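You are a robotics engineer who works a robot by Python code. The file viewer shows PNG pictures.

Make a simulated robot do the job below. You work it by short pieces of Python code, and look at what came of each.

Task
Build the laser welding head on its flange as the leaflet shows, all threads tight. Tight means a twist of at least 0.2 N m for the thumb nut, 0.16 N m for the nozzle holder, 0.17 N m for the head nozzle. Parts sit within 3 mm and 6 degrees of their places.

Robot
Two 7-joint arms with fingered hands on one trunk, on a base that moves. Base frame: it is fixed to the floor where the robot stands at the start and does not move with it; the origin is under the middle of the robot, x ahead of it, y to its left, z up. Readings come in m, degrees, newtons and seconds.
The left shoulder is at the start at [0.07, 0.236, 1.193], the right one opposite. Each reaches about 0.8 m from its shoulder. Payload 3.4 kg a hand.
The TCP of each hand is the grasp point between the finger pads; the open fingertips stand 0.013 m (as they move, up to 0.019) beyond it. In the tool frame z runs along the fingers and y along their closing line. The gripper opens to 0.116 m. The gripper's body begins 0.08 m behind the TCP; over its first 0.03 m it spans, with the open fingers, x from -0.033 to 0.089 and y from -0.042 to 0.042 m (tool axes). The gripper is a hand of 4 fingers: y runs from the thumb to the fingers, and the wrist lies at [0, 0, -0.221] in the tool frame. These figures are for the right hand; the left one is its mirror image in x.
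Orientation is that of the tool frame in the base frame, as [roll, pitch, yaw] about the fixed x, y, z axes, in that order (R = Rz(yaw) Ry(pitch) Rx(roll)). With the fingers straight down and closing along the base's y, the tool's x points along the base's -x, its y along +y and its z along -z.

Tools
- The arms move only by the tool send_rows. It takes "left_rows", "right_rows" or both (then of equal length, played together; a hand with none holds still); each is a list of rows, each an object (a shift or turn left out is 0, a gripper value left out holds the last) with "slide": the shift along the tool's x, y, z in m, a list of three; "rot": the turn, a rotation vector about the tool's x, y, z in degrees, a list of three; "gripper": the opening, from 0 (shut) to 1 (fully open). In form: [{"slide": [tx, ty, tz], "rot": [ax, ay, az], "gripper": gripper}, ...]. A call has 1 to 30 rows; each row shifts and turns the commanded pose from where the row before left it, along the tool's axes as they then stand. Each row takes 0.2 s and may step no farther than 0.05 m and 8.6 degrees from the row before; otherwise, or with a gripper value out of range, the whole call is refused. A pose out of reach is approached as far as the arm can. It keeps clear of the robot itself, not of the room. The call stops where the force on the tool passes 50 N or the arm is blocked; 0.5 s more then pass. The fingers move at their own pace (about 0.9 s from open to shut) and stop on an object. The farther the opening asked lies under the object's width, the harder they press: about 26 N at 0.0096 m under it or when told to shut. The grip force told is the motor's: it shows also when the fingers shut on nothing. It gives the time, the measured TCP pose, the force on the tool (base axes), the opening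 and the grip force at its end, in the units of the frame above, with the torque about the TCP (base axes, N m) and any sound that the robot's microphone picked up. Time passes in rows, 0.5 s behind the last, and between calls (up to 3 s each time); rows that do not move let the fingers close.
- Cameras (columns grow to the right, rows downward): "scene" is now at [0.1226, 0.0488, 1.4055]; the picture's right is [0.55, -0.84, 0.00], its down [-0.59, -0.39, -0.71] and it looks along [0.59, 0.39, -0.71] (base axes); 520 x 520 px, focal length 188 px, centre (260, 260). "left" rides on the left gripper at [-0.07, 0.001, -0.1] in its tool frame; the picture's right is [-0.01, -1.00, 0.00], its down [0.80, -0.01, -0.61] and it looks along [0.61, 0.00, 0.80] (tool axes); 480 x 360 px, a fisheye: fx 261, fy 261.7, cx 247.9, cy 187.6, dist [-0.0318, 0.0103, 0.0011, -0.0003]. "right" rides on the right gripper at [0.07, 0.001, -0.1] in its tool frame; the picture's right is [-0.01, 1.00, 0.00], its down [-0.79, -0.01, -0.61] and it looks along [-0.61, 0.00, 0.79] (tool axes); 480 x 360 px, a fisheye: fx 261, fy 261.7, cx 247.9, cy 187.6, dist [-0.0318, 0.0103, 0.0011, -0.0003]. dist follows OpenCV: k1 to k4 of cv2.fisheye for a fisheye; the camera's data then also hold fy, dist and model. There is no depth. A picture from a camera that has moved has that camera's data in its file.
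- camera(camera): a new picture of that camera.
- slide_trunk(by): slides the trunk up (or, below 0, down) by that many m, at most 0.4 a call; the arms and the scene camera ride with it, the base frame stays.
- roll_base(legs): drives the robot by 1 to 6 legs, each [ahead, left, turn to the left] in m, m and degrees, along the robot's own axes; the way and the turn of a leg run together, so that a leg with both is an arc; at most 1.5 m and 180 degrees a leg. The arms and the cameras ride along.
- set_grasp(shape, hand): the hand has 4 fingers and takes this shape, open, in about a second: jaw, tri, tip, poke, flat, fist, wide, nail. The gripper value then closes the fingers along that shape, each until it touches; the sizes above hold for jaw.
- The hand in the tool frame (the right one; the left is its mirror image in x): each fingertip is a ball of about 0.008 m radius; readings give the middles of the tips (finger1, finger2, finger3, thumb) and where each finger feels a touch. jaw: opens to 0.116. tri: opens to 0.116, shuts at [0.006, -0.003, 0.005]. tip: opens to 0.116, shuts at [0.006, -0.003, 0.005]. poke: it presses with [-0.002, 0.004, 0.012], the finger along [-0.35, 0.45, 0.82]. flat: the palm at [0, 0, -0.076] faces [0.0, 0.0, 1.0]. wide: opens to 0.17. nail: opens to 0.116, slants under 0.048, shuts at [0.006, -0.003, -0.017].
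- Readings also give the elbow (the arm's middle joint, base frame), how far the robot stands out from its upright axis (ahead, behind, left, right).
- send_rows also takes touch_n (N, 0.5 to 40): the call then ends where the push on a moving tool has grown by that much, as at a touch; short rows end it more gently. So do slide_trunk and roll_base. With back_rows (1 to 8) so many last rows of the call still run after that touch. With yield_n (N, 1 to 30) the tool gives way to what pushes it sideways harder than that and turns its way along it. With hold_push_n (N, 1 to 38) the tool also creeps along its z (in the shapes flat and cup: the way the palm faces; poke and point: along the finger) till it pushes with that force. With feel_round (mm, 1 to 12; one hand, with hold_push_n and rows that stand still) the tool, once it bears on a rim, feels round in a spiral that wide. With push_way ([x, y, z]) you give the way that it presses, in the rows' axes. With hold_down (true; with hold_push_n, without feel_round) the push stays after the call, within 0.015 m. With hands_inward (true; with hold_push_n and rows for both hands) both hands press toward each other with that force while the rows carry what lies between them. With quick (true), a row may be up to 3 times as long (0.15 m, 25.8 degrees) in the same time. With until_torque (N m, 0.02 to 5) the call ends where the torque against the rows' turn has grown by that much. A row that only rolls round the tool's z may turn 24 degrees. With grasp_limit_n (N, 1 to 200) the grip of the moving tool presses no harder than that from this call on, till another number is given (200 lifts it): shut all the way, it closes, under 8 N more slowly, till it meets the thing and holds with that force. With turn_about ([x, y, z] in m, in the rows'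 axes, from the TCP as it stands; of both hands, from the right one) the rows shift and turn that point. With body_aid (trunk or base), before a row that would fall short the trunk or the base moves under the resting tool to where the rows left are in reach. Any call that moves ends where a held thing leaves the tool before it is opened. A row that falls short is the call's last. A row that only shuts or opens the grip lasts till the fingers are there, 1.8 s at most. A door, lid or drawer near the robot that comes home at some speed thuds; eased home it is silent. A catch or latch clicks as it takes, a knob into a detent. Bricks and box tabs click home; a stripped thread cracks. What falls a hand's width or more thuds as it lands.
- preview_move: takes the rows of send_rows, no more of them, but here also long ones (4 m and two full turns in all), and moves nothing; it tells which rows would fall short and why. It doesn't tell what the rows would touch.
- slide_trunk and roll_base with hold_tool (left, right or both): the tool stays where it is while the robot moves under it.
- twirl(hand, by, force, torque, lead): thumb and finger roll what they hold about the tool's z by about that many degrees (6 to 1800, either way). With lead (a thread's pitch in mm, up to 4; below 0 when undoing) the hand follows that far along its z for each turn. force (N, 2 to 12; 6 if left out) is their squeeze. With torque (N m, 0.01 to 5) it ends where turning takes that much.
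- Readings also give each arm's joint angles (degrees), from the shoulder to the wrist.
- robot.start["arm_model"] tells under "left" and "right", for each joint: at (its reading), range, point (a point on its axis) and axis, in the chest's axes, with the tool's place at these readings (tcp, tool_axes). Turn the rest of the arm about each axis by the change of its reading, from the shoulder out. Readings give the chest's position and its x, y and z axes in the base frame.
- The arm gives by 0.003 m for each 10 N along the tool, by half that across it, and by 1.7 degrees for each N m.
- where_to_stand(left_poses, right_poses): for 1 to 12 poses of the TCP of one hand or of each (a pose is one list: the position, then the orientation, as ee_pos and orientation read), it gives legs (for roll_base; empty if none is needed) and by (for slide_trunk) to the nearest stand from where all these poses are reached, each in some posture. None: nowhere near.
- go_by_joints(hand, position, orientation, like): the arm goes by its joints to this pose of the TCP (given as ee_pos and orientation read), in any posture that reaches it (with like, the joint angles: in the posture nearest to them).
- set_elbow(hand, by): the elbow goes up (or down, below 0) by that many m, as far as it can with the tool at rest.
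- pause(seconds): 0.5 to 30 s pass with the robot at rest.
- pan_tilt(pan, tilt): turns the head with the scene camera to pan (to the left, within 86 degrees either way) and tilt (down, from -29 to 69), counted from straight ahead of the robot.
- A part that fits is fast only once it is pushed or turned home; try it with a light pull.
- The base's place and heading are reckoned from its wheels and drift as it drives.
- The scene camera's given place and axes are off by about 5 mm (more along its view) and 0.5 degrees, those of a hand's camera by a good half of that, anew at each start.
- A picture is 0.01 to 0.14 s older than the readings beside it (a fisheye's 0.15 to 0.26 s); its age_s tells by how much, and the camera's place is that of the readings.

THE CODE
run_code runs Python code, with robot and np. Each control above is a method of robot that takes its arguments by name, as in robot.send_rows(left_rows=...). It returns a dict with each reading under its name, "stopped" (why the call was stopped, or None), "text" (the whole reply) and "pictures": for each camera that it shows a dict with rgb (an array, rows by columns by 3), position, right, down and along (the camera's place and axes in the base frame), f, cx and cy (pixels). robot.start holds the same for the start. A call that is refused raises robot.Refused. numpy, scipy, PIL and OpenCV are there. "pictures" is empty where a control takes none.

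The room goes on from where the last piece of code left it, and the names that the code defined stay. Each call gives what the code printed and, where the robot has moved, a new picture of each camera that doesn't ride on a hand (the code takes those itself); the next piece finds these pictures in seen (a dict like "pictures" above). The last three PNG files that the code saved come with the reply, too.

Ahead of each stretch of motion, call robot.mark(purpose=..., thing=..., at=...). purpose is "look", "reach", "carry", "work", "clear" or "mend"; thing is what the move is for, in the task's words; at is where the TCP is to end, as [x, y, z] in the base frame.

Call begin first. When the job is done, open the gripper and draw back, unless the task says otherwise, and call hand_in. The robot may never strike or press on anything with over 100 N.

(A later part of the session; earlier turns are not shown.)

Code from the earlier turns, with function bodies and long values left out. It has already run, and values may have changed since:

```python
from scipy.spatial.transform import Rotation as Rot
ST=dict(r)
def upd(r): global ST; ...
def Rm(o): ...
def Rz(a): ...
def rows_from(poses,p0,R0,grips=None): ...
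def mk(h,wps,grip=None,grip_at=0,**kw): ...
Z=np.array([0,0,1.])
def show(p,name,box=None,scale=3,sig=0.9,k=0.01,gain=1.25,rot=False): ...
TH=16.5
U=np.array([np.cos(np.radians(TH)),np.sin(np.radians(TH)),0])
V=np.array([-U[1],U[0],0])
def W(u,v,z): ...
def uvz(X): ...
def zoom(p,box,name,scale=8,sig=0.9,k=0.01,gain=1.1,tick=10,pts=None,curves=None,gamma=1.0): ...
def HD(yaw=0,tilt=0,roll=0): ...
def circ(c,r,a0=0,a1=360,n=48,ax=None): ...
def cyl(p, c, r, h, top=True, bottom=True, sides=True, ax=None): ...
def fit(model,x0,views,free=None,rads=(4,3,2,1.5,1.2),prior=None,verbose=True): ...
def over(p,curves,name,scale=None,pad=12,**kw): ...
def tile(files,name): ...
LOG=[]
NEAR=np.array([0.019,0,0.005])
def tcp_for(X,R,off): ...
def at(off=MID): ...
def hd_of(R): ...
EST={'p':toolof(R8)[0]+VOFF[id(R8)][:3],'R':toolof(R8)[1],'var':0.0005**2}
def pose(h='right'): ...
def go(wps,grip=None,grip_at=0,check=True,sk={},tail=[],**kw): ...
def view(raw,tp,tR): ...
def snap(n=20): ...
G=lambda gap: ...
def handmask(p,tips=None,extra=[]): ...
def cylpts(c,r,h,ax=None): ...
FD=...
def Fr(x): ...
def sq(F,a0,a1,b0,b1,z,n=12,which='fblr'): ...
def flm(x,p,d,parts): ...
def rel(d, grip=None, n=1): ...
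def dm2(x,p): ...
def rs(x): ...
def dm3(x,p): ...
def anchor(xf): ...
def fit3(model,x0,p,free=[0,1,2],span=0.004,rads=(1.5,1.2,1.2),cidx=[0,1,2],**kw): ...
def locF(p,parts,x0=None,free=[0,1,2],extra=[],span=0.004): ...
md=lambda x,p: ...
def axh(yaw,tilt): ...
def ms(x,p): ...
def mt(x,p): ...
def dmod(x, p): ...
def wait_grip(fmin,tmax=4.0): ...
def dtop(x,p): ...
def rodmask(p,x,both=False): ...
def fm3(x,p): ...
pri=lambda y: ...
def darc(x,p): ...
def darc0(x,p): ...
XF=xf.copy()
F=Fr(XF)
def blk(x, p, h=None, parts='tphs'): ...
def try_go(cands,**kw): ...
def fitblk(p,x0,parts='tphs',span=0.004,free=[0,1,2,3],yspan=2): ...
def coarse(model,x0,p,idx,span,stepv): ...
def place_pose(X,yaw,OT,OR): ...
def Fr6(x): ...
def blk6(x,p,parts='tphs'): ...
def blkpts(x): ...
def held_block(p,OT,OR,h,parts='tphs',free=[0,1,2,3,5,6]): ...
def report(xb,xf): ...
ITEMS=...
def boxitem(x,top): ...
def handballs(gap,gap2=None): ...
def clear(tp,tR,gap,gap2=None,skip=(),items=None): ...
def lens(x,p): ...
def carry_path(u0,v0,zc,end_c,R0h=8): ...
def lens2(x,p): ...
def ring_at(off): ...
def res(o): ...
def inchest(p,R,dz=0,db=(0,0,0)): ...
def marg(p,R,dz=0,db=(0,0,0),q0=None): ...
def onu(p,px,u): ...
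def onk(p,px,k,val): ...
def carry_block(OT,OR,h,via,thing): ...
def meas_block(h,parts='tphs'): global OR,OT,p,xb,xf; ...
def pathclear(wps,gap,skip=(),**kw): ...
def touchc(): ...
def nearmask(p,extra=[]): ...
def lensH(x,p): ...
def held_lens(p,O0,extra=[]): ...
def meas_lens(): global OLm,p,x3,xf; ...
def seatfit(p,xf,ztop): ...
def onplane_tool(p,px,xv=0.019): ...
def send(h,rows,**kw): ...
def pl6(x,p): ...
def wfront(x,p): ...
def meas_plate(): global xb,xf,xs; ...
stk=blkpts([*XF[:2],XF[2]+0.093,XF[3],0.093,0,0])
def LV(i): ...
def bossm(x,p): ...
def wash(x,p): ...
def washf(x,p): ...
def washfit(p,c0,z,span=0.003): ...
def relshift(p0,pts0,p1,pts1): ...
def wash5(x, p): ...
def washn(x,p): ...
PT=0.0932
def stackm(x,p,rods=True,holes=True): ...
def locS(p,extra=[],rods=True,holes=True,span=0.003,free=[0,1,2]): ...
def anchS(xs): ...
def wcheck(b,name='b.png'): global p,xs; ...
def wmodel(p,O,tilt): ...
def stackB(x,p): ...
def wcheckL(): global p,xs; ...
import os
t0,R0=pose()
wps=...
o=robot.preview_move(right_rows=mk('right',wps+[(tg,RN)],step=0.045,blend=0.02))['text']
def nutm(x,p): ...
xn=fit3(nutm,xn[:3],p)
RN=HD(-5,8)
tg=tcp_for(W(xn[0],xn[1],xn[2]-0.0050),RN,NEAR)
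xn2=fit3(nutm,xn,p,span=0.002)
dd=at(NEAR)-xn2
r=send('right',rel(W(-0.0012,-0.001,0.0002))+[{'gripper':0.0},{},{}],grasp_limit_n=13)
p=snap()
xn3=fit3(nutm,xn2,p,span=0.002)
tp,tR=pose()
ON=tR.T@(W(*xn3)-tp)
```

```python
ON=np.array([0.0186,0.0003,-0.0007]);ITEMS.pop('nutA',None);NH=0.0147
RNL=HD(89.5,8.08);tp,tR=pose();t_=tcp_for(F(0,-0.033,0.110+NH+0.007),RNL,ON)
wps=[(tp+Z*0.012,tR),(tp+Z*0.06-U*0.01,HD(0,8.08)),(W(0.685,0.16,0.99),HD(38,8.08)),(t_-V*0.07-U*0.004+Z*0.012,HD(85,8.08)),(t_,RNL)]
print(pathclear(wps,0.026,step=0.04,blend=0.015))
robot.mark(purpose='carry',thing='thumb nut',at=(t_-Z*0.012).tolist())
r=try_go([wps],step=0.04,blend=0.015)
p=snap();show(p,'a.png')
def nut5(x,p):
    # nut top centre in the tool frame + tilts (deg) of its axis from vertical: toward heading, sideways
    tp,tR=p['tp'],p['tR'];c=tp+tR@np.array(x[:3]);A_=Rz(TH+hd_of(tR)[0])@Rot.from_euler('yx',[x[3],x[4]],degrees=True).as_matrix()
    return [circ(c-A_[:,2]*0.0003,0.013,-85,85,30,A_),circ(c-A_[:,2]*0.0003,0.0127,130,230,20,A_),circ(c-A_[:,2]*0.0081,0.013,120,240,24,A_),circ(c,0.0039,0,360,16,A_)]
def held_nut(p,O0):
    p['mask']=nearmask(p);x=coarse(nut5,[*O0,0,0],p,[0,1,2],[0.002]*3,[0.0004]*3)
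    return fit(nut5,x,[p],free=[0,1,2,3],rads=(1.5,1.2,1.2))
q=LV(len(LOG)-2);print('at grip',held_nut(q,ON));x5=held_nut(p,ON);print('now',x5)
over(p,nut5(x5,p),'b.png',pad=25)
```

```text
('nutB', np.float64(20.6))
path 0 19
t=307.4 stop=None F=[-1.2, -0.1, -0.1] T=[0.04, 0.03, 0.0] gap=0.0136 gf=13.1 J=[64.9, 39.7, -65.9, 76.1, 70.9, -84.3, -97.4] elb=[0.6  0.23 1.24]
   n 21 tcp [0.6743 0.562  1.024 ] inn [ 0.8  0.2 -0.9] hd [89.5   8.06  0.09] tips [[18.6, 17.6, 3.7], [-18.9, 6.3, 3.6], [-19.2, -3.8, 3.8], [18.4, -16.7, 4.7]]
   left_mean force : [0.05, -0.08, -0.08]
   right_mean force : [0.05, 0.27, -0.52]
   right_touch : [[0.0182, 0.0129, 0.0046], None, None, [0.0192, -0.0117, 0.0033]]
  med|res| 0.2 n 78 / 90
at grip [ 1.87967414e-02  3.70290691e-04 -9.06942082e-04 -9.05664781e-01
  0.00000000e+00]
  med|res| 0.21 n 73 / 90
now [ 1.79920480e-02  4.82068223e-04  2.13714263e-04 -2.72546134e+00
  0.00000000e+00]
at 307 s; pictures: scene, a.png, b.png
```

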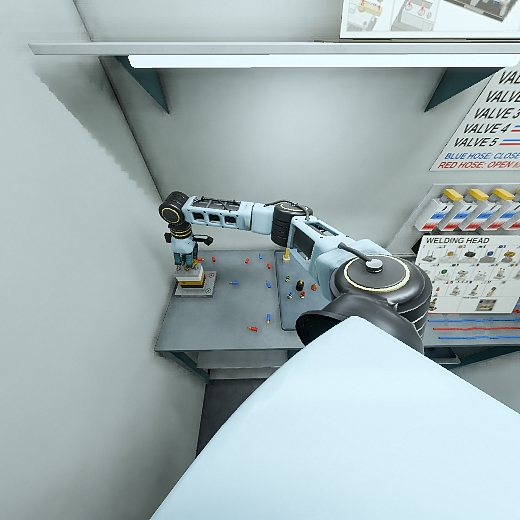

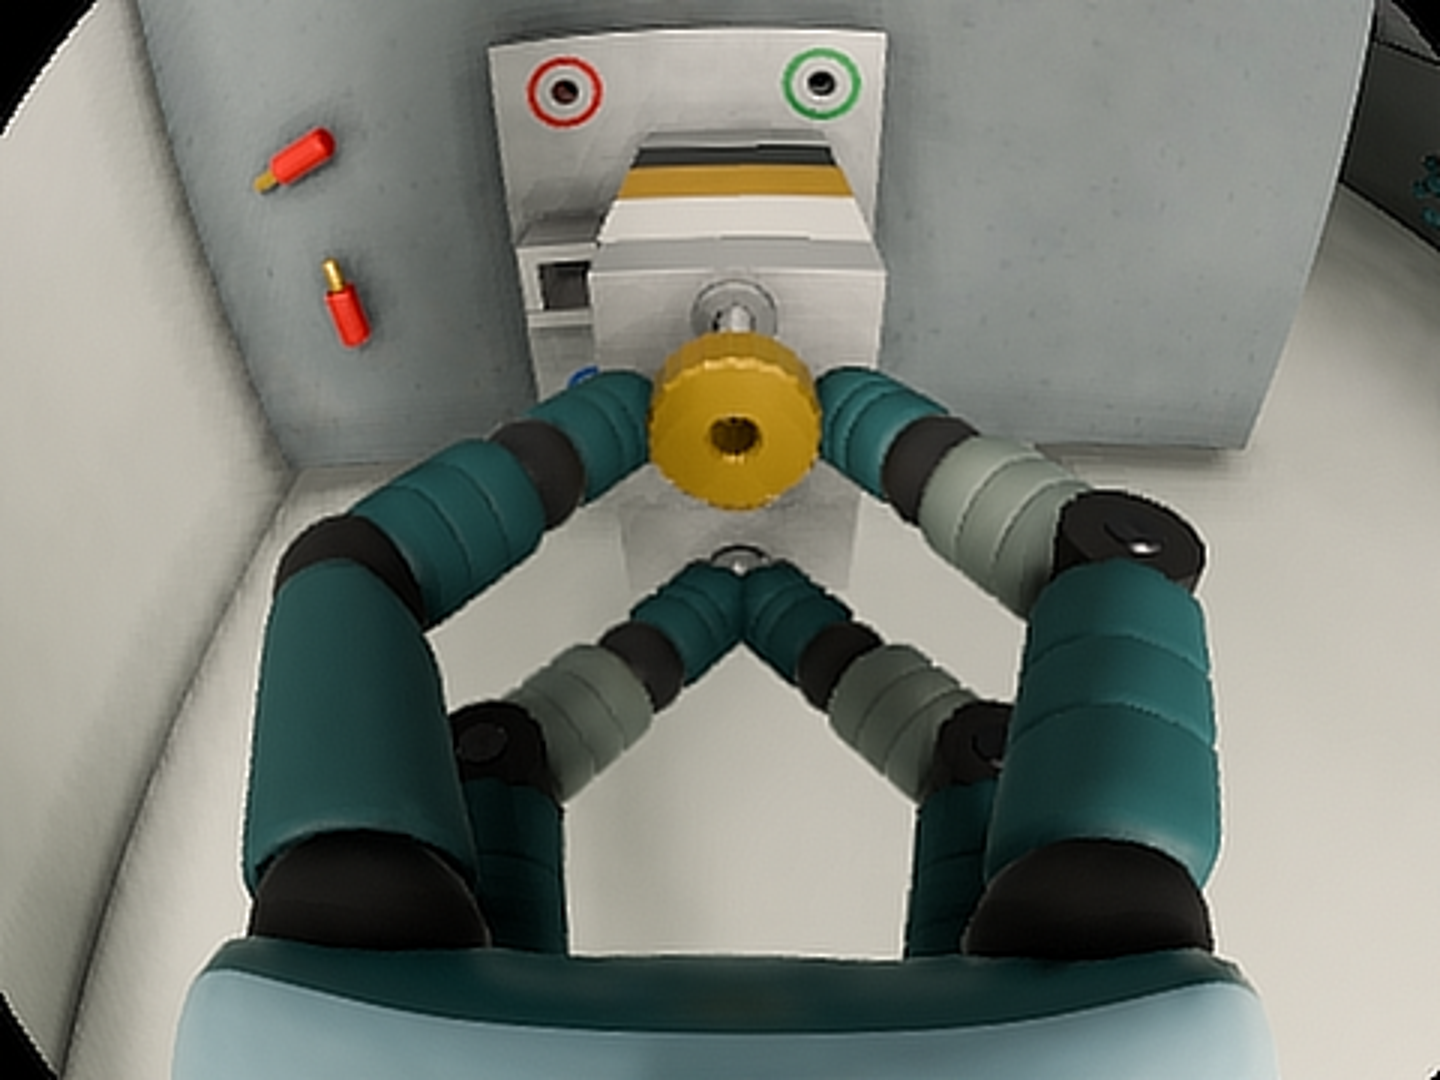

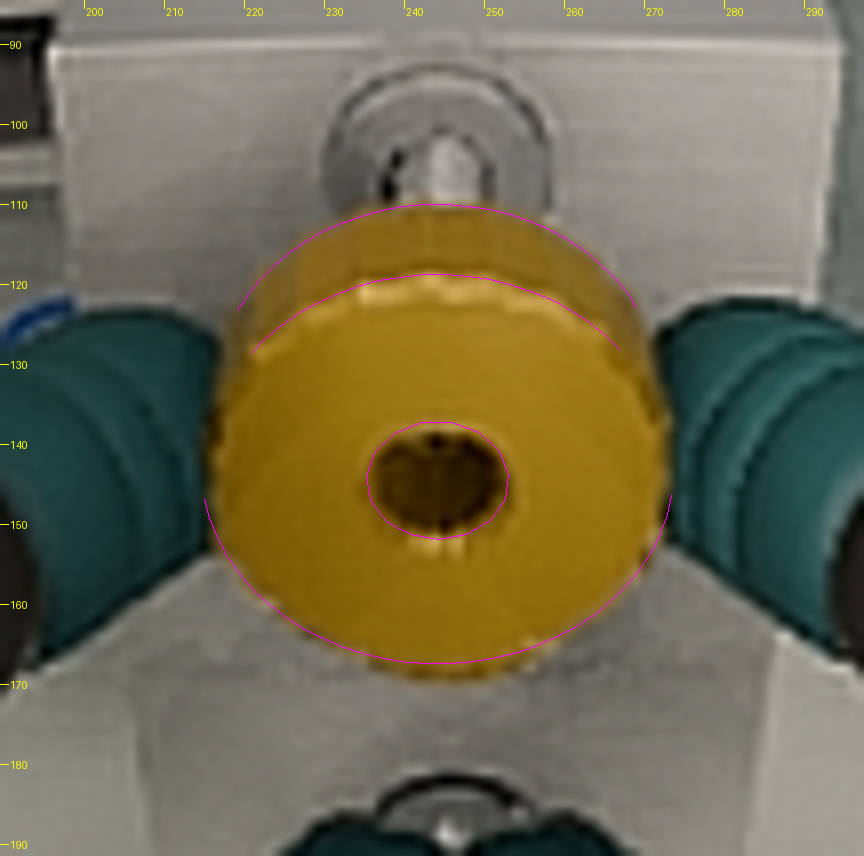

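```python
tp,tR=pose();ON=np.array([0.0184,0.00045,-0.0003]);c=tp+tR@ON
xf=locF(p,['plate','ports'],extra=[stk,cylpts(c,0.0135,0.015)]);print((xf-XF)*1e3)
xs=locS(p,extra=[cylpts(c,0.0135,0.015)]+[cylpts(F(0,s_*0.033,PT+0.003),0.0085,0.003) for s_ in (-1,1)],rods=False,holes=False);print('stack',(xs-XF)*1e3)
anchor(xf)
bot=uvz(pose()[0]+tR@ON-Z*NH+V*0.0004);off=bot-uvz(F(0,-0.033,0.110));print(off*1e3)
r=send('right',rel(W(-off[0],-off[1],-0.003))+[{}]+rel(-Z*0.014,n=7)+[{}],touch_n=3)
print('nut top over boss',(at(ON)-uvz(F(0,-0.033,0)))*1e3,uvz(np.array(r['right_force'])))
p=snap();x5=held_nut(p,ON);print(x5);over(p,nut5(x5,p),'b.png',pad=30)
xf=locF(p,['plate','ports'],extra=[stk,cylpts(c,0.0135,0.015)]);print((xf-XF)*1e3,'nut top',(uvz(p['tp']+p['tR']@x5[:3]-Fr(xf)(0,-0.033,0)))*1e3)
```

```text
med|res| 0.15 n 102 / 168
[ 0.87690003  0.26431862 -0.58942304  0.        ]
  med|res| 0.16 n 85 / 128
stack [ 0.45225423 -0.63409887 -0.03787747  0.        ]
anchor shift mm [-0.88 -0.26  0.59]
[-0.39533912  0.52850192  6.53002986]
t=310.5 stop=stopped in row 10 (right hand): the force on the tool changed by as much as was asked; the commanded pose now lies on the row's line, as far along as the tool got F=[-0.6, 1.4, 1.6] T=[0.01, -0.01, 0.0] gap=0.0131 gf=12.7 J=[63.5, 39.2, -66.3, 75.1, 70.0, -82.5, -97.9] elb=[0.6  0.24 1.24]
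   n 10 tcp [0.6735 0.5623 1.0081] inn [-0.3  1.1  0.5] hd [89.61  7.96  0.14] tips [[18.6, 17.6, 3.7], [-18.9, 6.3, 3.6], [-19.2, -3.8, 3.8], [18.7, -18.6, 3.8]]
   right_touch : [[0.0182, 0.0125, 0.0037], None, None, [0.0193, -0.013, 0.0041]]
   stopped in row 10 (right hand) : the force on the tool changed by as much as was asked; the commanded pose now lies on the row's line, as far along as the tool got
nut top over boss [ -0.28979519   0.69395125 114.73960636] [-0.17767036  1.51275684  1.6       ]
  med|res| 0.26 n 74 / 90
[ 1.85620308e-02 -8.73440453e-05 -1.40523838e-03 -8.39238753e-01
  0.00000000e+00]
  med|res| 0.18 n 101 / 168
[ 0.41206838  0.06079509 -0.03564527  0.        ] nut top [ -0.1639293    0.31609665 115.84606649]
at 311 s; pictures: scene, b.png
```

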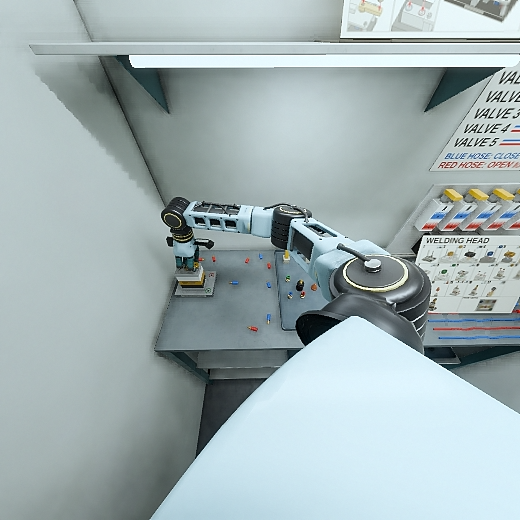

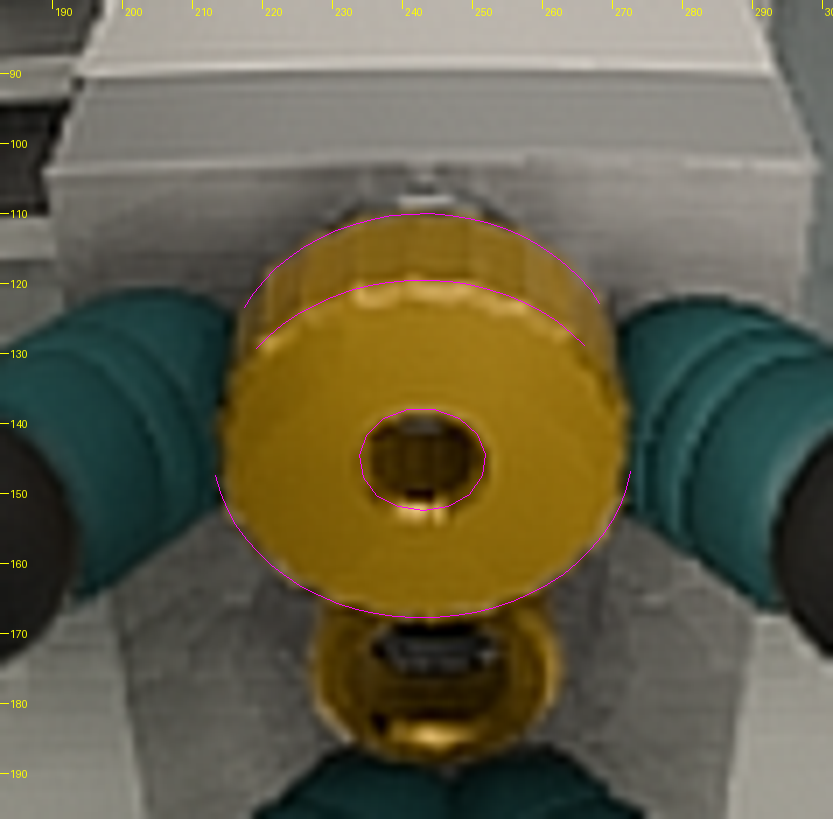

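```python
anchor(xf)
def twirl(**kw):
    r=upd(robot.twirl(hand='right',**kw));
    print([l for l in r['text'].split('\n') if not l.startswith(('left','trunk','robot x','stands','chest','head','right joints'))])
    pm=np.array(r['right_ee_pos']);print('moved',(uvz(pm-EST['p'])*1e3).round(1),'hd',np.round(hd_of(Rm(r['right_orientation'])),2))
    EST['p']=pm;EST['R']=Rm(r['right_orientation']);EST['var']=0.001**2
    return r
def nutcheck(b,z0,name='b.png'):
    global p,xf
    p=snap();c=F(0,b,z0)
    if b<0:
        xf=locF(p,['plate','ports'],extra=[stk,cylpts(c,0.0135,0.015)])
    else:
        p['mask']=handmask(p,extra=[cylpts(c,0.014,0.018),cylpts(F(0,-0.033,0.112),0.014,0.017)]);xf=fit3(stackB,XF,p,span=0.003);xf[1]+=0.0005
    anchor(xf);p=view(p['raw'],*pose())
    p['mask']=nearmask(p);x=coarse(nutm,uvz(c),p,[2],[0.005],[0.0003]);x=fit(nutm,x,[p],free=[0,2],rads=(1.5,1.2,1.2))
    print('nut top',((x-uvz(F(0,b,0)))*1e3).round(2),'NEAR',((at(NEAR)-uvz(F(0,b,0)))*1e3).round(2));over(p,nutm(x,p),name,pad=30);return x[2]-XF[2]
zn=nutcheck(-0.033,0.115,'a.png')
robot.mark(purpose='work',thing='thumb nut',at=(pose()[0]-Z*0.0045).tolist())
r=twirl(by=360,force=6,lead=1.0,torque=0.08)
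zn=nutcheck(-0.033,0.114)
```

```text
anchor shift mm [-0.41 -0.06  0.04]
  med|res| 0.18 n 101 / 168
anchor shift mm [ 0.  0. -0.]
  med|res| 0.41 n 51 / 77
nut top [ -0.27   0.   116.47] NEAR [ -0.26   0.77 109.44]
['time: 322.0', 'right_ee_pos: [0.4902, 0.731, 1.0079]', 'right_orientation: [177.2, 7.2, -95.4]', 'right_force: [-0.1, -0.3, 0.9]', 'right_mean force: [0.93, -0.02, 0.16]', 'right_wrist_torque: [0.02, -0.01, -0.04]', 'right_finger_gap: 0.0207', 'right_gripper_force: 0.0', 'right_shape: tip', 'right_fingertips: [[0.0186, 0.0176, 0.0037], [-0.0193, 0.0092, 0.0038], [-0.0188, -0.0088, 0.0044], [0.0177, -0.0237, 0.0044]]', 'right_joint angles: [62.1, 38.3, -63.5, 74.0, 68.2, -84.0, -77.7]', 'right_elbow: [0.5102, 0.3954, 1.2291]', 'fingers rolled: 14.0', 'strokes: 2', 'stopped: the twist at the wrist rose to the torque asked for']
moved [ 4.5 -0.5 -0.2] hd [68.1   7.2   2.78]
  med|res| 0.16 n 105 / 168
anchor shift mm [-0.93  0.05  0.82]
  med|res| 0.23 n 53 / 77
nut top [ -0.44   0.   116.51] NEAR [ -3.55   1.58 110.32]
at 322 s; pictures: scene, a.png, b.png
```

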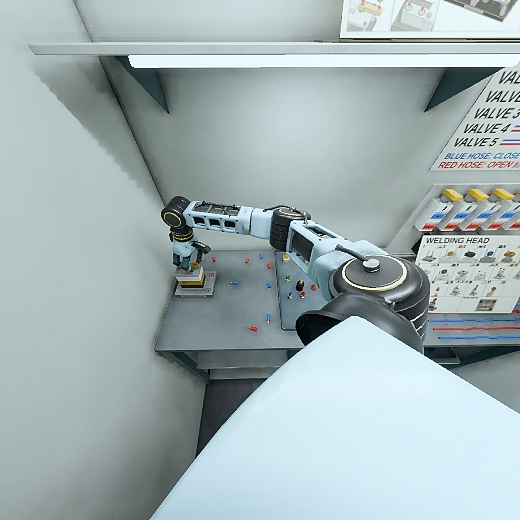

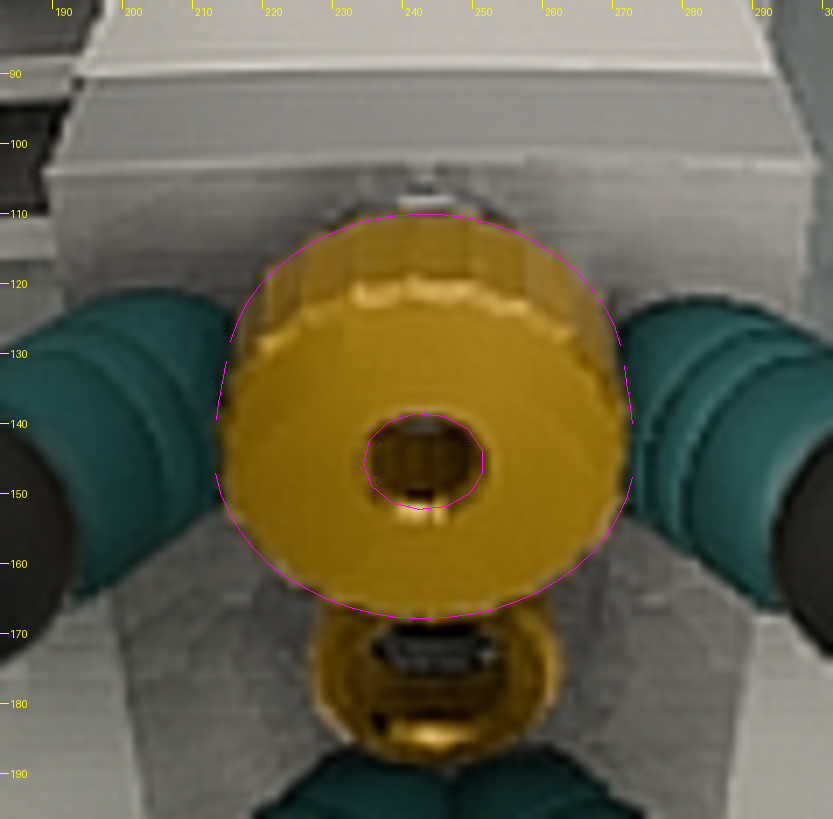

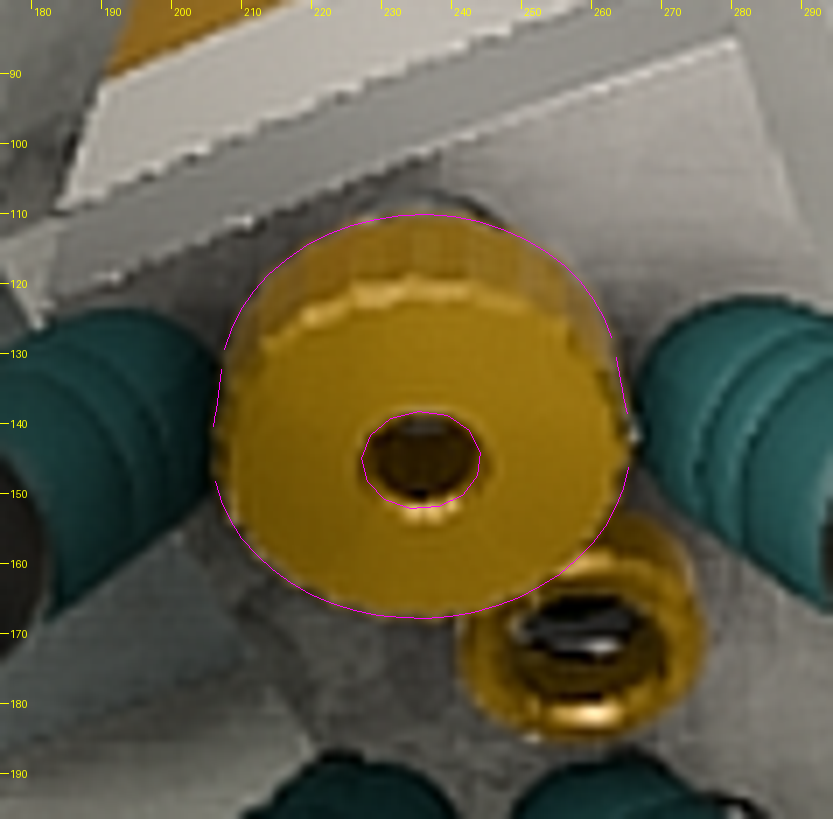

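```python
def tq(c=None):
    T=np.array(ST['right_wrist_torque']);Fo=np.array(ST.get('right_mean force',ST['right_force']));tp,tR=pose()
    c=tp+tR@NEAR if c is None else c
    return (T-np.cross(c-tp,Fo))[2]
def stroke(deg,piv=NEAR,feed=0.0,step=8.5,pre=[],tail=[{},{}],**kw):
    # clockwise from above for deg>0, about the vertical through the tool point piv
    p0,R0=pose();dn=R0.T@(-Z);n=int(np.ceil(abs(deg)/step))
    rows=list(pre)+[{'slide':(dn*feed*deg/360/n).tolist(),'rot':(dn*deg/n).tolist()} for i in range(n)]+list(tail)
    r=upd(robot.send_rows(right_rows=rows,turn_about=np.asarray(piv).tolist(),**kw))
    Rm_=Rm(r['right_orientation']);dh=(hd_of(R0)[0]-hd_of(Rm_)[0]-deg+180)%360-180+deg
    if r['stopped'] and dh>deg+5 and deg>0: dh-=360
    short=[k for k in r if 'out of reach' in k]
    if not r['stopped'] and not short:
        dh_=deg;R1=Rz(-deg)@R0;EST['R']=R1;EST['p']=p0+R0@piv-Z*feed*deg/360-R1@piv;EST['var']=EST['var']+0.0004**2
    else:
        R1=Rz(-dh)@R0;EST['R']=R1;EST['p']=p0+R0@piv-Z*feed*dh/360-R1@piv;EST['var']=0.0007**2
    print(f"t={r['time']} turned {dh:.1f} stop={r['stopped']} {short} F={uvz(np.array(r.get('right_mean force',r['right_force']))).round(1)} T={r['right_wrist_torque']} Tnut={tq(EST['p']+EST['R']@piv):.3f} gf={r['right_gripper_force']} J={r['right_joint angles']} inn={(uvz(np.array(r['right_ee_pos'])-EST['p'])*1e3).round(1)}")
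    print('   tips',(np.array(r['right_fingertips'])*1e3).round(1).tolist(),'touch',r.get('right_touch'),{k:r[k] for k in r if 'sound' in k or 'heard' in k})
    return r
R_=HD(68,8);t_=tcp_for(F(-0.0002,-0.033,0.1115),R_,NEAR)
r=go([(t_,R_)],grip=G(0.033),step=0.004,tail=[{},{}])
zn=nutcheck(-0.033,0.1165,'a.png')
```

```text
t=323.3 stop=None F=[-0.3, 0.4, 0.3] T=[0.01, 0.0, -0.03] gap=0.0337 gf=0.1 J=[62.1, 39.2, -64.3, 76.5, 65.6, -83.7, -75.3] elb=[0.6  0.23 1.23]
   n 3 tcp [0.6799 0.5601 1.0102] inn [0.7 0.2 0.7] hd [67.91  8.28  0.08] tips [[19.1, 23.8, 3.9], [-18.9, 23.6, 4.7], [-19.2, -23.9, 5.3], [18.5, -25.0, 4.3]]
   left_mean force : [0.02, -0.3, 0.09]
   right_mean force : [-0.21, 0.0, 0.05]
  med|res| 0.13 n 105 / 168
anchor shift mm [0.41 0.26 0.12]
  med|res| 0.34 n 70 / 77
nut top [ -0.26   0.   116.3 ] NEAR [  0.24   0.32 111.58]
at 323 s; pictures: scene, a.png
```

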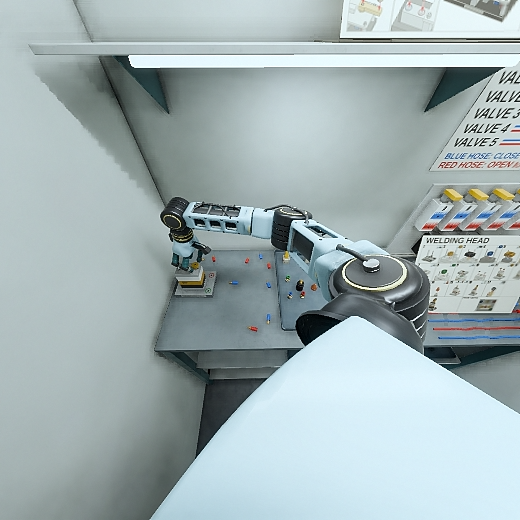

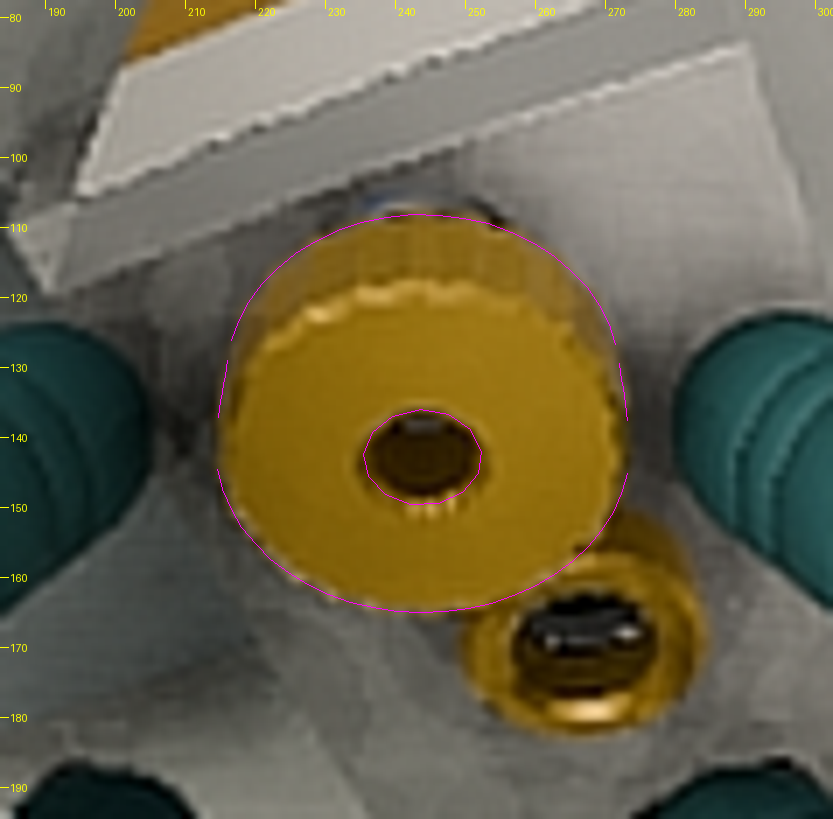

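```python
def arc_rows(deg,piv=NEAR,dz=0.0,step=8.4):
    p0,R0=pose();n=int(np.ceil(abs(deg)/step));c=p0+R0@piv
    ps=[(c+Z*dz*k/n-Rz(-deg*k/n)@R0@piv,Rz(-deg*k/n)@R0) for k in range(1,n+1)]
    return rows_from(ps,p0,R0,[None]*n)
print(robot.preview_move(right_rows=arc_rows(225))['text'])
r=send('right',rel(W(-0.0003,-0.0003,0))+[{'gripper':0.0},{}],grasp_limit_n=13)
wait_grip(11,2)
r=stroke(225,feed=0.002,until_torque=0.15)
p=snap();show(p,'a.png')
```

```text
every row is in reach
right fingertips at the last pose, as now bent (base frame): [[0.508, 0.694, 1.002], [0.479, 0.671, 1.007], [0.448, 0.708, 1.006], [0.476, 0.732, 1.001]]
t=324.9 stop=None F=[-0.1, -1.1, 0.0] T=[0.02, 0.02, 0.01] gap=0.0132 gf=7.8 J=[62.1, 39.2, -64.3, 76.5, 65.6, -83.7, -75.3] elb=[0.6  0.23 1.23]
   n 3 tcp [0.68   0.5601 1.0104] inn [0.7 0.  0.5] hd [67.91  8.27  0.08] tips [[18.8, 20.9, 5.2], [-18.2, 7.4, 5.0], [-19.4, -7.1, 5.6], [17.2, -19.6, 4.7]]
   left_mean force : [-0.06, -0.22, -0.03]
   right_mean force : [0.63, -0.1, 0.08]
   right_touch : [None, None, None, [0.0181, -0.0114, 0.0053]]
  grip 13.1 gap 0.0136 t 0.5 tips [[19.3, 19.0, 4.3], [-19.4, 4.9, 3.3], [-19.4, -4.3, 4.5], [19.2, -16.5, 3.1]] touch [[0.0184, 0.0127, 0.0034], None, None, [0.0191, -0.0116, 0.004]] F [2.1, 1.8, -0.3]
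t=331.9 turned 225.3 stop=None [] F=[-0.4  2.8 -0.2] T=[0.02, 0.04, 0.02] Tnut=-0.030 gf=13.3 J=[50.9, 23.7, -35.0, 66.5, 48.0, -108.6, 138.6] inn=[1.  0.9 0.3]
   tips [[18.6, 17.2, 4.1], [-19.4, 4.9, 3.3], [-19.4, -4.3, 4.5], [19.2, -16.5, 3.1]] touch [[0.0177, 0.0118, 0.0038], None, None, [0.0189, -0.0122, 0.0045]] {}
at 332 s; pictures: scene, a.png
```

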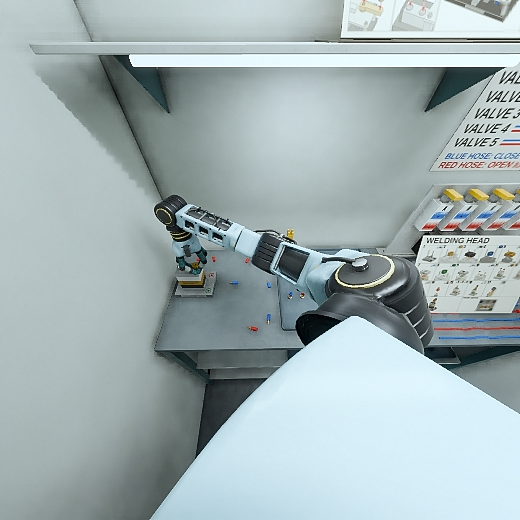

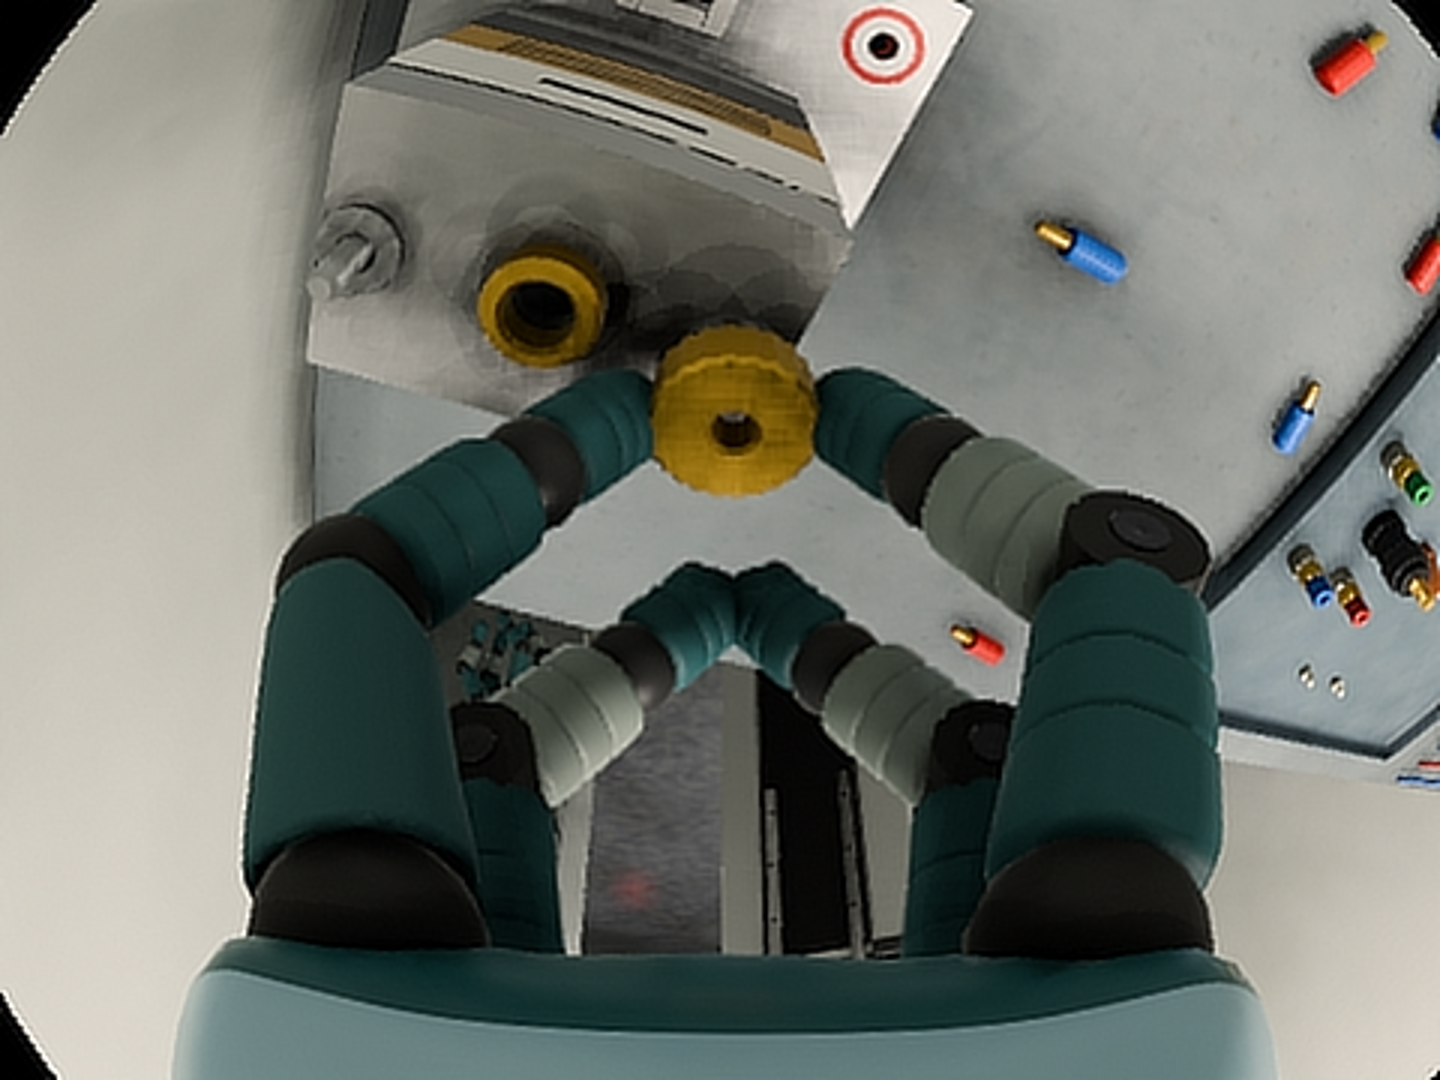

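```python
def topm(x,p):
    F_=Fr(x);d=Rz(TH+x[3]).T@(p['position']-F_(0,0,0));az=np.degrees(np.arctan2(d[1],d[0]))
    return sq(F_,-0.027,0.027,-0.042,0.042,PT,18)+[circ(F_(0,0,0.1008),0.0099,az+95,az+265,20)]
def nutcheck2(b,z0,name='b.png',take=True):
    global p,xs
    if take:p=snap()
    c=F(0,b,z0)
    p['mask']=handmask(p,extra=[cylpts(c,0.014,0.018),cylpts(F(0,-b,0.112),0.0085 if b<0 else 0.014,0.018)]);xs=fit3(topm,XF,p,span=0.003)
    c=Fr(xs)(0.0003,b+0.0005,z0)
    p['mask']=nearmask(p);x=coarse(nutm,uvz(c),p,[2],[0.005],[0.0003]);x=fit(nutm,x,[p],free=[0,1,2],rads=(1.5,1.2,1.2),prior=lambda y:(y[:2]-uvz(c)[:2])*3000)
    print('plate',((xs-XF)*1e3).round(2),'nut top',((x-uvz(Fr(xs)(0.0003,b+0.0005,0)))*1e3).round(2),'NEAR',((at(NEAR)-uvz(Fr(xs)(0.0003,b+0.0005,0)))*1e3).round(2));over(p,nutm(x,p)+topm(xs,p),name,pad=10);return x[2]-xs[2]
pp=p;p=LV(len(LOG)-2);z1=nutcheck2(-0.033,0.116,'a.png',False);p=pp;z2=nutcheck2(-0.033,0.115,'b.png',False)
zoom(LV(len(LOG)-2),(230,130,258,156),'t1.png',scale=20);zoom(p,(231,130,259,156),'t2.png',scale=20);tile(['t1.png','t2.png'],'c.png')
for f in ['t1.png','t2.png']: os.remove(f)
```

```text
med|res| 0.17 n 44 / 92
  med|res| 0.32 n 70 / 77
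plate [-0.95 -0.94 -0.09  0.  ] nut top [-4.0000e-02  1.0000e-01  1.1639e+02] NEAR [  0.64   0.47 110.45]
  med|res| 0.19 n 47 / 92
  med|res| 0.25 n 46 / 77
plate [-0.   -0.26 -0.33  0.  ] nut top [-1.0000e-02 -4.3000e-01  1.1496e+02] NEAR [ -0.32  -0.21 110.69]
at 332 s; pictures: a.png, b.png, c.png
```

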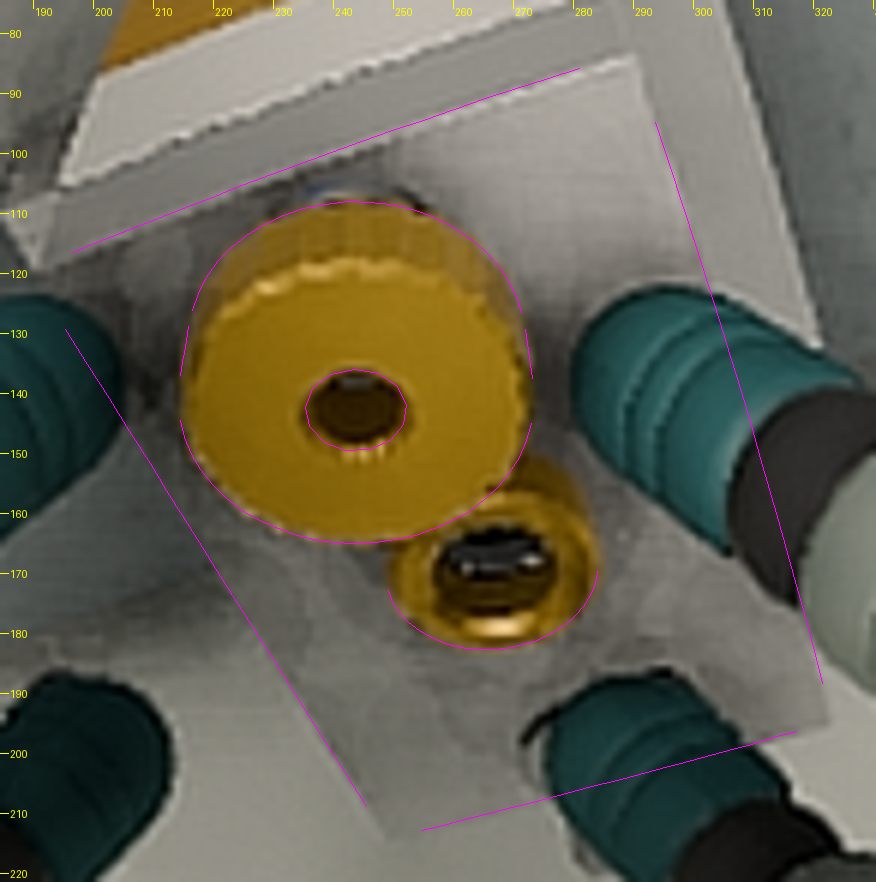

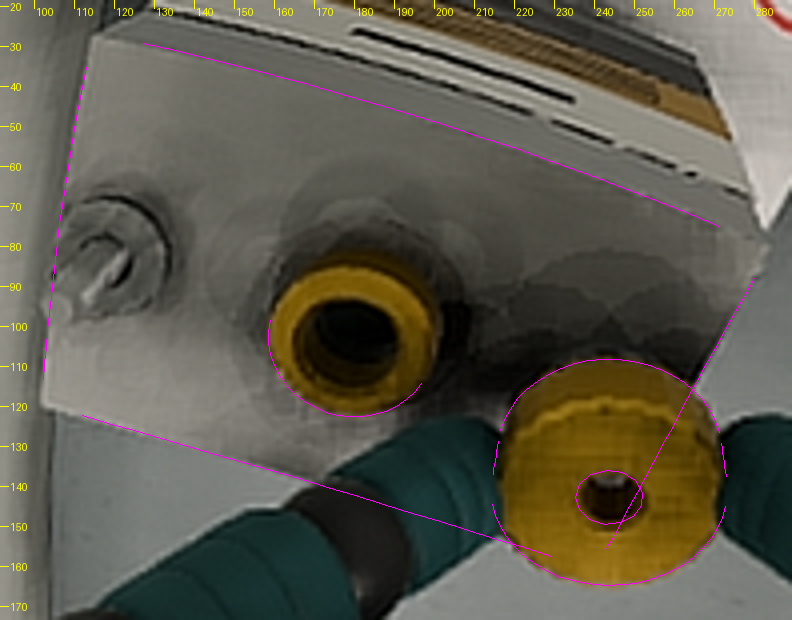

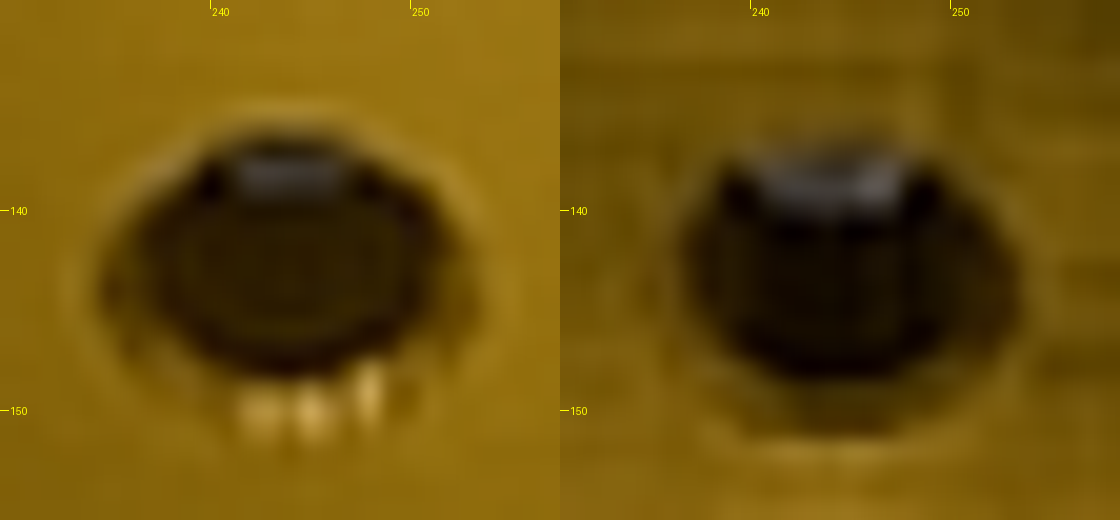

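```python
def anchT(xs):
    EST['p']=EST['p']+W(*XF[:3])-W(*xs[:3])-0.0005*V-0.0003*U;EST['var']=0.0002**2
anchT(xs)
r=stroke(-310,step=17,pre=[{'gripper':G(0.035)}],tail=[{}],quick=True)
z3=nutcheck2(-0.033,0.115,'a.png');anchT(xs)
```

```text
t=337.4 turned -309.9 stop=None [] F=[0.2 0.8 0.8] T=[-0.03, 0.0, 0.01] Tnut=-0.004 gf=0.1 J=[66.1, 37.7, -68.4, 70.3, 78.3, -87.3, -163.7] inn=[ 1.4  0.2 -0.1]
   tips [[19.0, 26.3, 4.9], [-19.4, 25.2, 3.4], [-18.5, -25.3, 3.6], [18.6, -26.3, 4.8]] touch None {}
  med|res| 0.08 n 33 / 92
  med|res| 0.09 n 29 / 77
plate [ 2.91 -2.04 -4.27  0.  ] nut top [ 2.0000e-02 -4.0000e-02  1.1696e+02] NEAR [ -3.52   1.34 114.96]
at 337 s; pictures: scene, a.png
```

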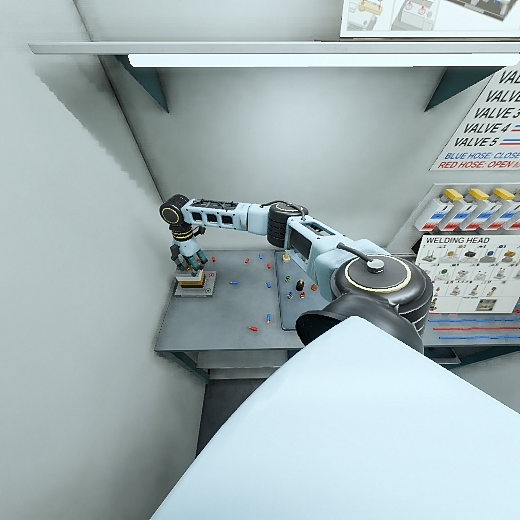

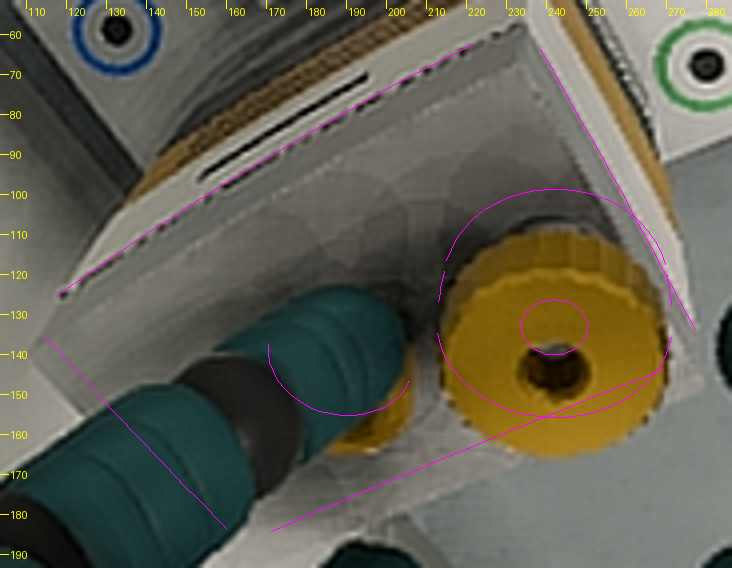

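```python
EST['p']=EST['p']-(W(*XF[:3])-W(*xs[:3])-0.0005*V-0.0003*U);p=view(p['raw'],*pose())
def nutcheck3(b,z0,name='b.png',take=True,anch=True):
    # flange ports + plate for the hand's place, then the nut's height on its rod
    global p,xf
    if take:p=snap()
    c=F(0,b,z0)
    xf=locF(p,['plate','ports','sock'],extra=[stk,cylpts(c,0.0135,0.015),cylpts(F(0,-b,0.112),0.0135,0.018)],span=0.002)
    c=Fr(xf)(0,b,z0)
    p['mask']=nearmask(p);x=coarse(nutm,uvz(c),p,[0,1,2],[0.001,0.001,0.003],[0.0003]*3);x=fit(nutm,x,[p],free=[0,1,2],rads=(1.5,1.2,1.2),prior=lambda y:(y[:2]-uvz(c)[:2])*3000)
    print('flange',((xf-XF)*1e3).round(2),'nut top',((x-uvz(Fr(xf)(0,b,0)))*1e3).round(2),'NEAR',((at(NEAR)-uvz(Fr(xf)(0,b,0)))*1e3).round(2));over(p,nutm(x,p)+flm(xf,p,FD,['ports']),name,pad=10)
    return x[2]-xf[2]
z3=nutcheck3(-0.033,0.115,'a.png',False)
```

```text
med|res| 0.2 n 143 / 212
  med|res| 0.18 n 69 / 77
flange [ 0.05  0.57 -0.14  0.  ] nut top [-6.1000e-01  1.0000e-02  1.1464e+02] NEAR [ -0.36  -0.78 110.82]
at 337 s; pictures: a.png
```

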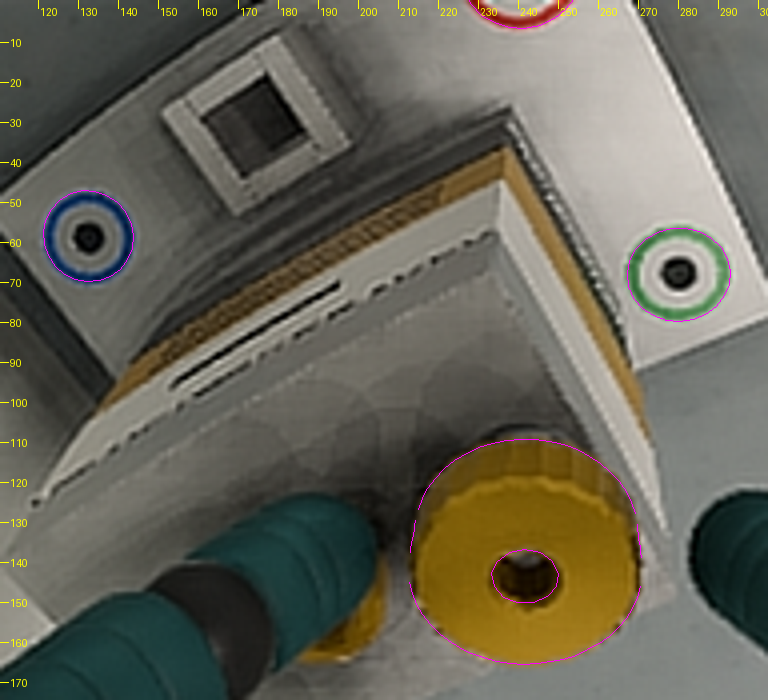

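```python
anchor(xf)
r=send('right',rel(W(-0.0001,0.0007,-0.0005))+[{'gripper':0.0},{},{}],grasp_limit_n=13)
wait_grip(11,2)
r=stroke(310,feed=0.0018,step=12,until_torque=0.15,quick=True)
z4=nutcheck3(-0.033,0.113,'a.png');zoom(p,(231,130,259,156),'b.png',scale=20)
```

```text
anchor shift mm [-0.05 -0.57  0.14]
t=339.3 stop=None F=[0.2, 0.1, 0.3] T=[-0.01, -0.02, -0.01] gap=0.0163 gf=5.6 J=[66.0, 37.7, -68.4, 70.1, 78.2, -87.2, -163.6] elb=[0.6  0.24 1.24]
   n 4 tcp [0.6568 0.5515 1.0091] inn [1.3 0.9 0.2] hd [1.5284e+02 8.2800e+00 1.5000e-01] tips [[18.6, 19.8, 4.7], [-18.9, 6.1, 5.1], [-18.5, -8.4, 4.4], [19.0, -21.6, 3.8]]
   left_mean force : [-0.1, -0.11, 0.18]
   right_mean force : [0.17, 0.33, 0.14]
   right_touch : [None, None, None, [0.0182, -0.0129, 0.006]]
  grip 13.5 gap 0.0167 t 0.5 tips [[19.0, 17.7, 3.2], [-18.2, 5.0, 3.9], [-18.8, -6.1, 4.8], [18.8, -17.3, 4.0]] touch [[0.0189, 0.0118, 0.0042], None, None, [0.0182, -0.0128, 0.0039]] F [-0.8, -0.1, 0.1]
t=346.0 turned 310.1 stop=None [] F=[1.6 0.2 2. ] T=[-0.01, -0.04, 0.05] Tnut=0.057 gf=13.0 J=[50.8, 23.9, -35.3, 66.4, 48.3, -108.1, 138.5] inn=[0.1 0.3 0.1]
   tips [[19.0, 17.7, 3.2], [-18.2, 5.0, 3.9], [-18.8, -6.1, 4.8], [18.8, -17.3, 4.0]] touch [[0.0193, 0.0112, 0.0049], None, None, [0.0181, -0.0127, 0.0038]] {}
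  med|res| 0.1 n 50 / 212
  med|res| 0.29 n 47 / 77
flange [-0.02  0.79 -0.43  0.  ] nut top [-5.0000e-02 -6.0000e-01  1.1474e+02] NEAR [ -0.37  -0.83 109.21]
at 346 s; pictures: scene, a.png, b.png
```

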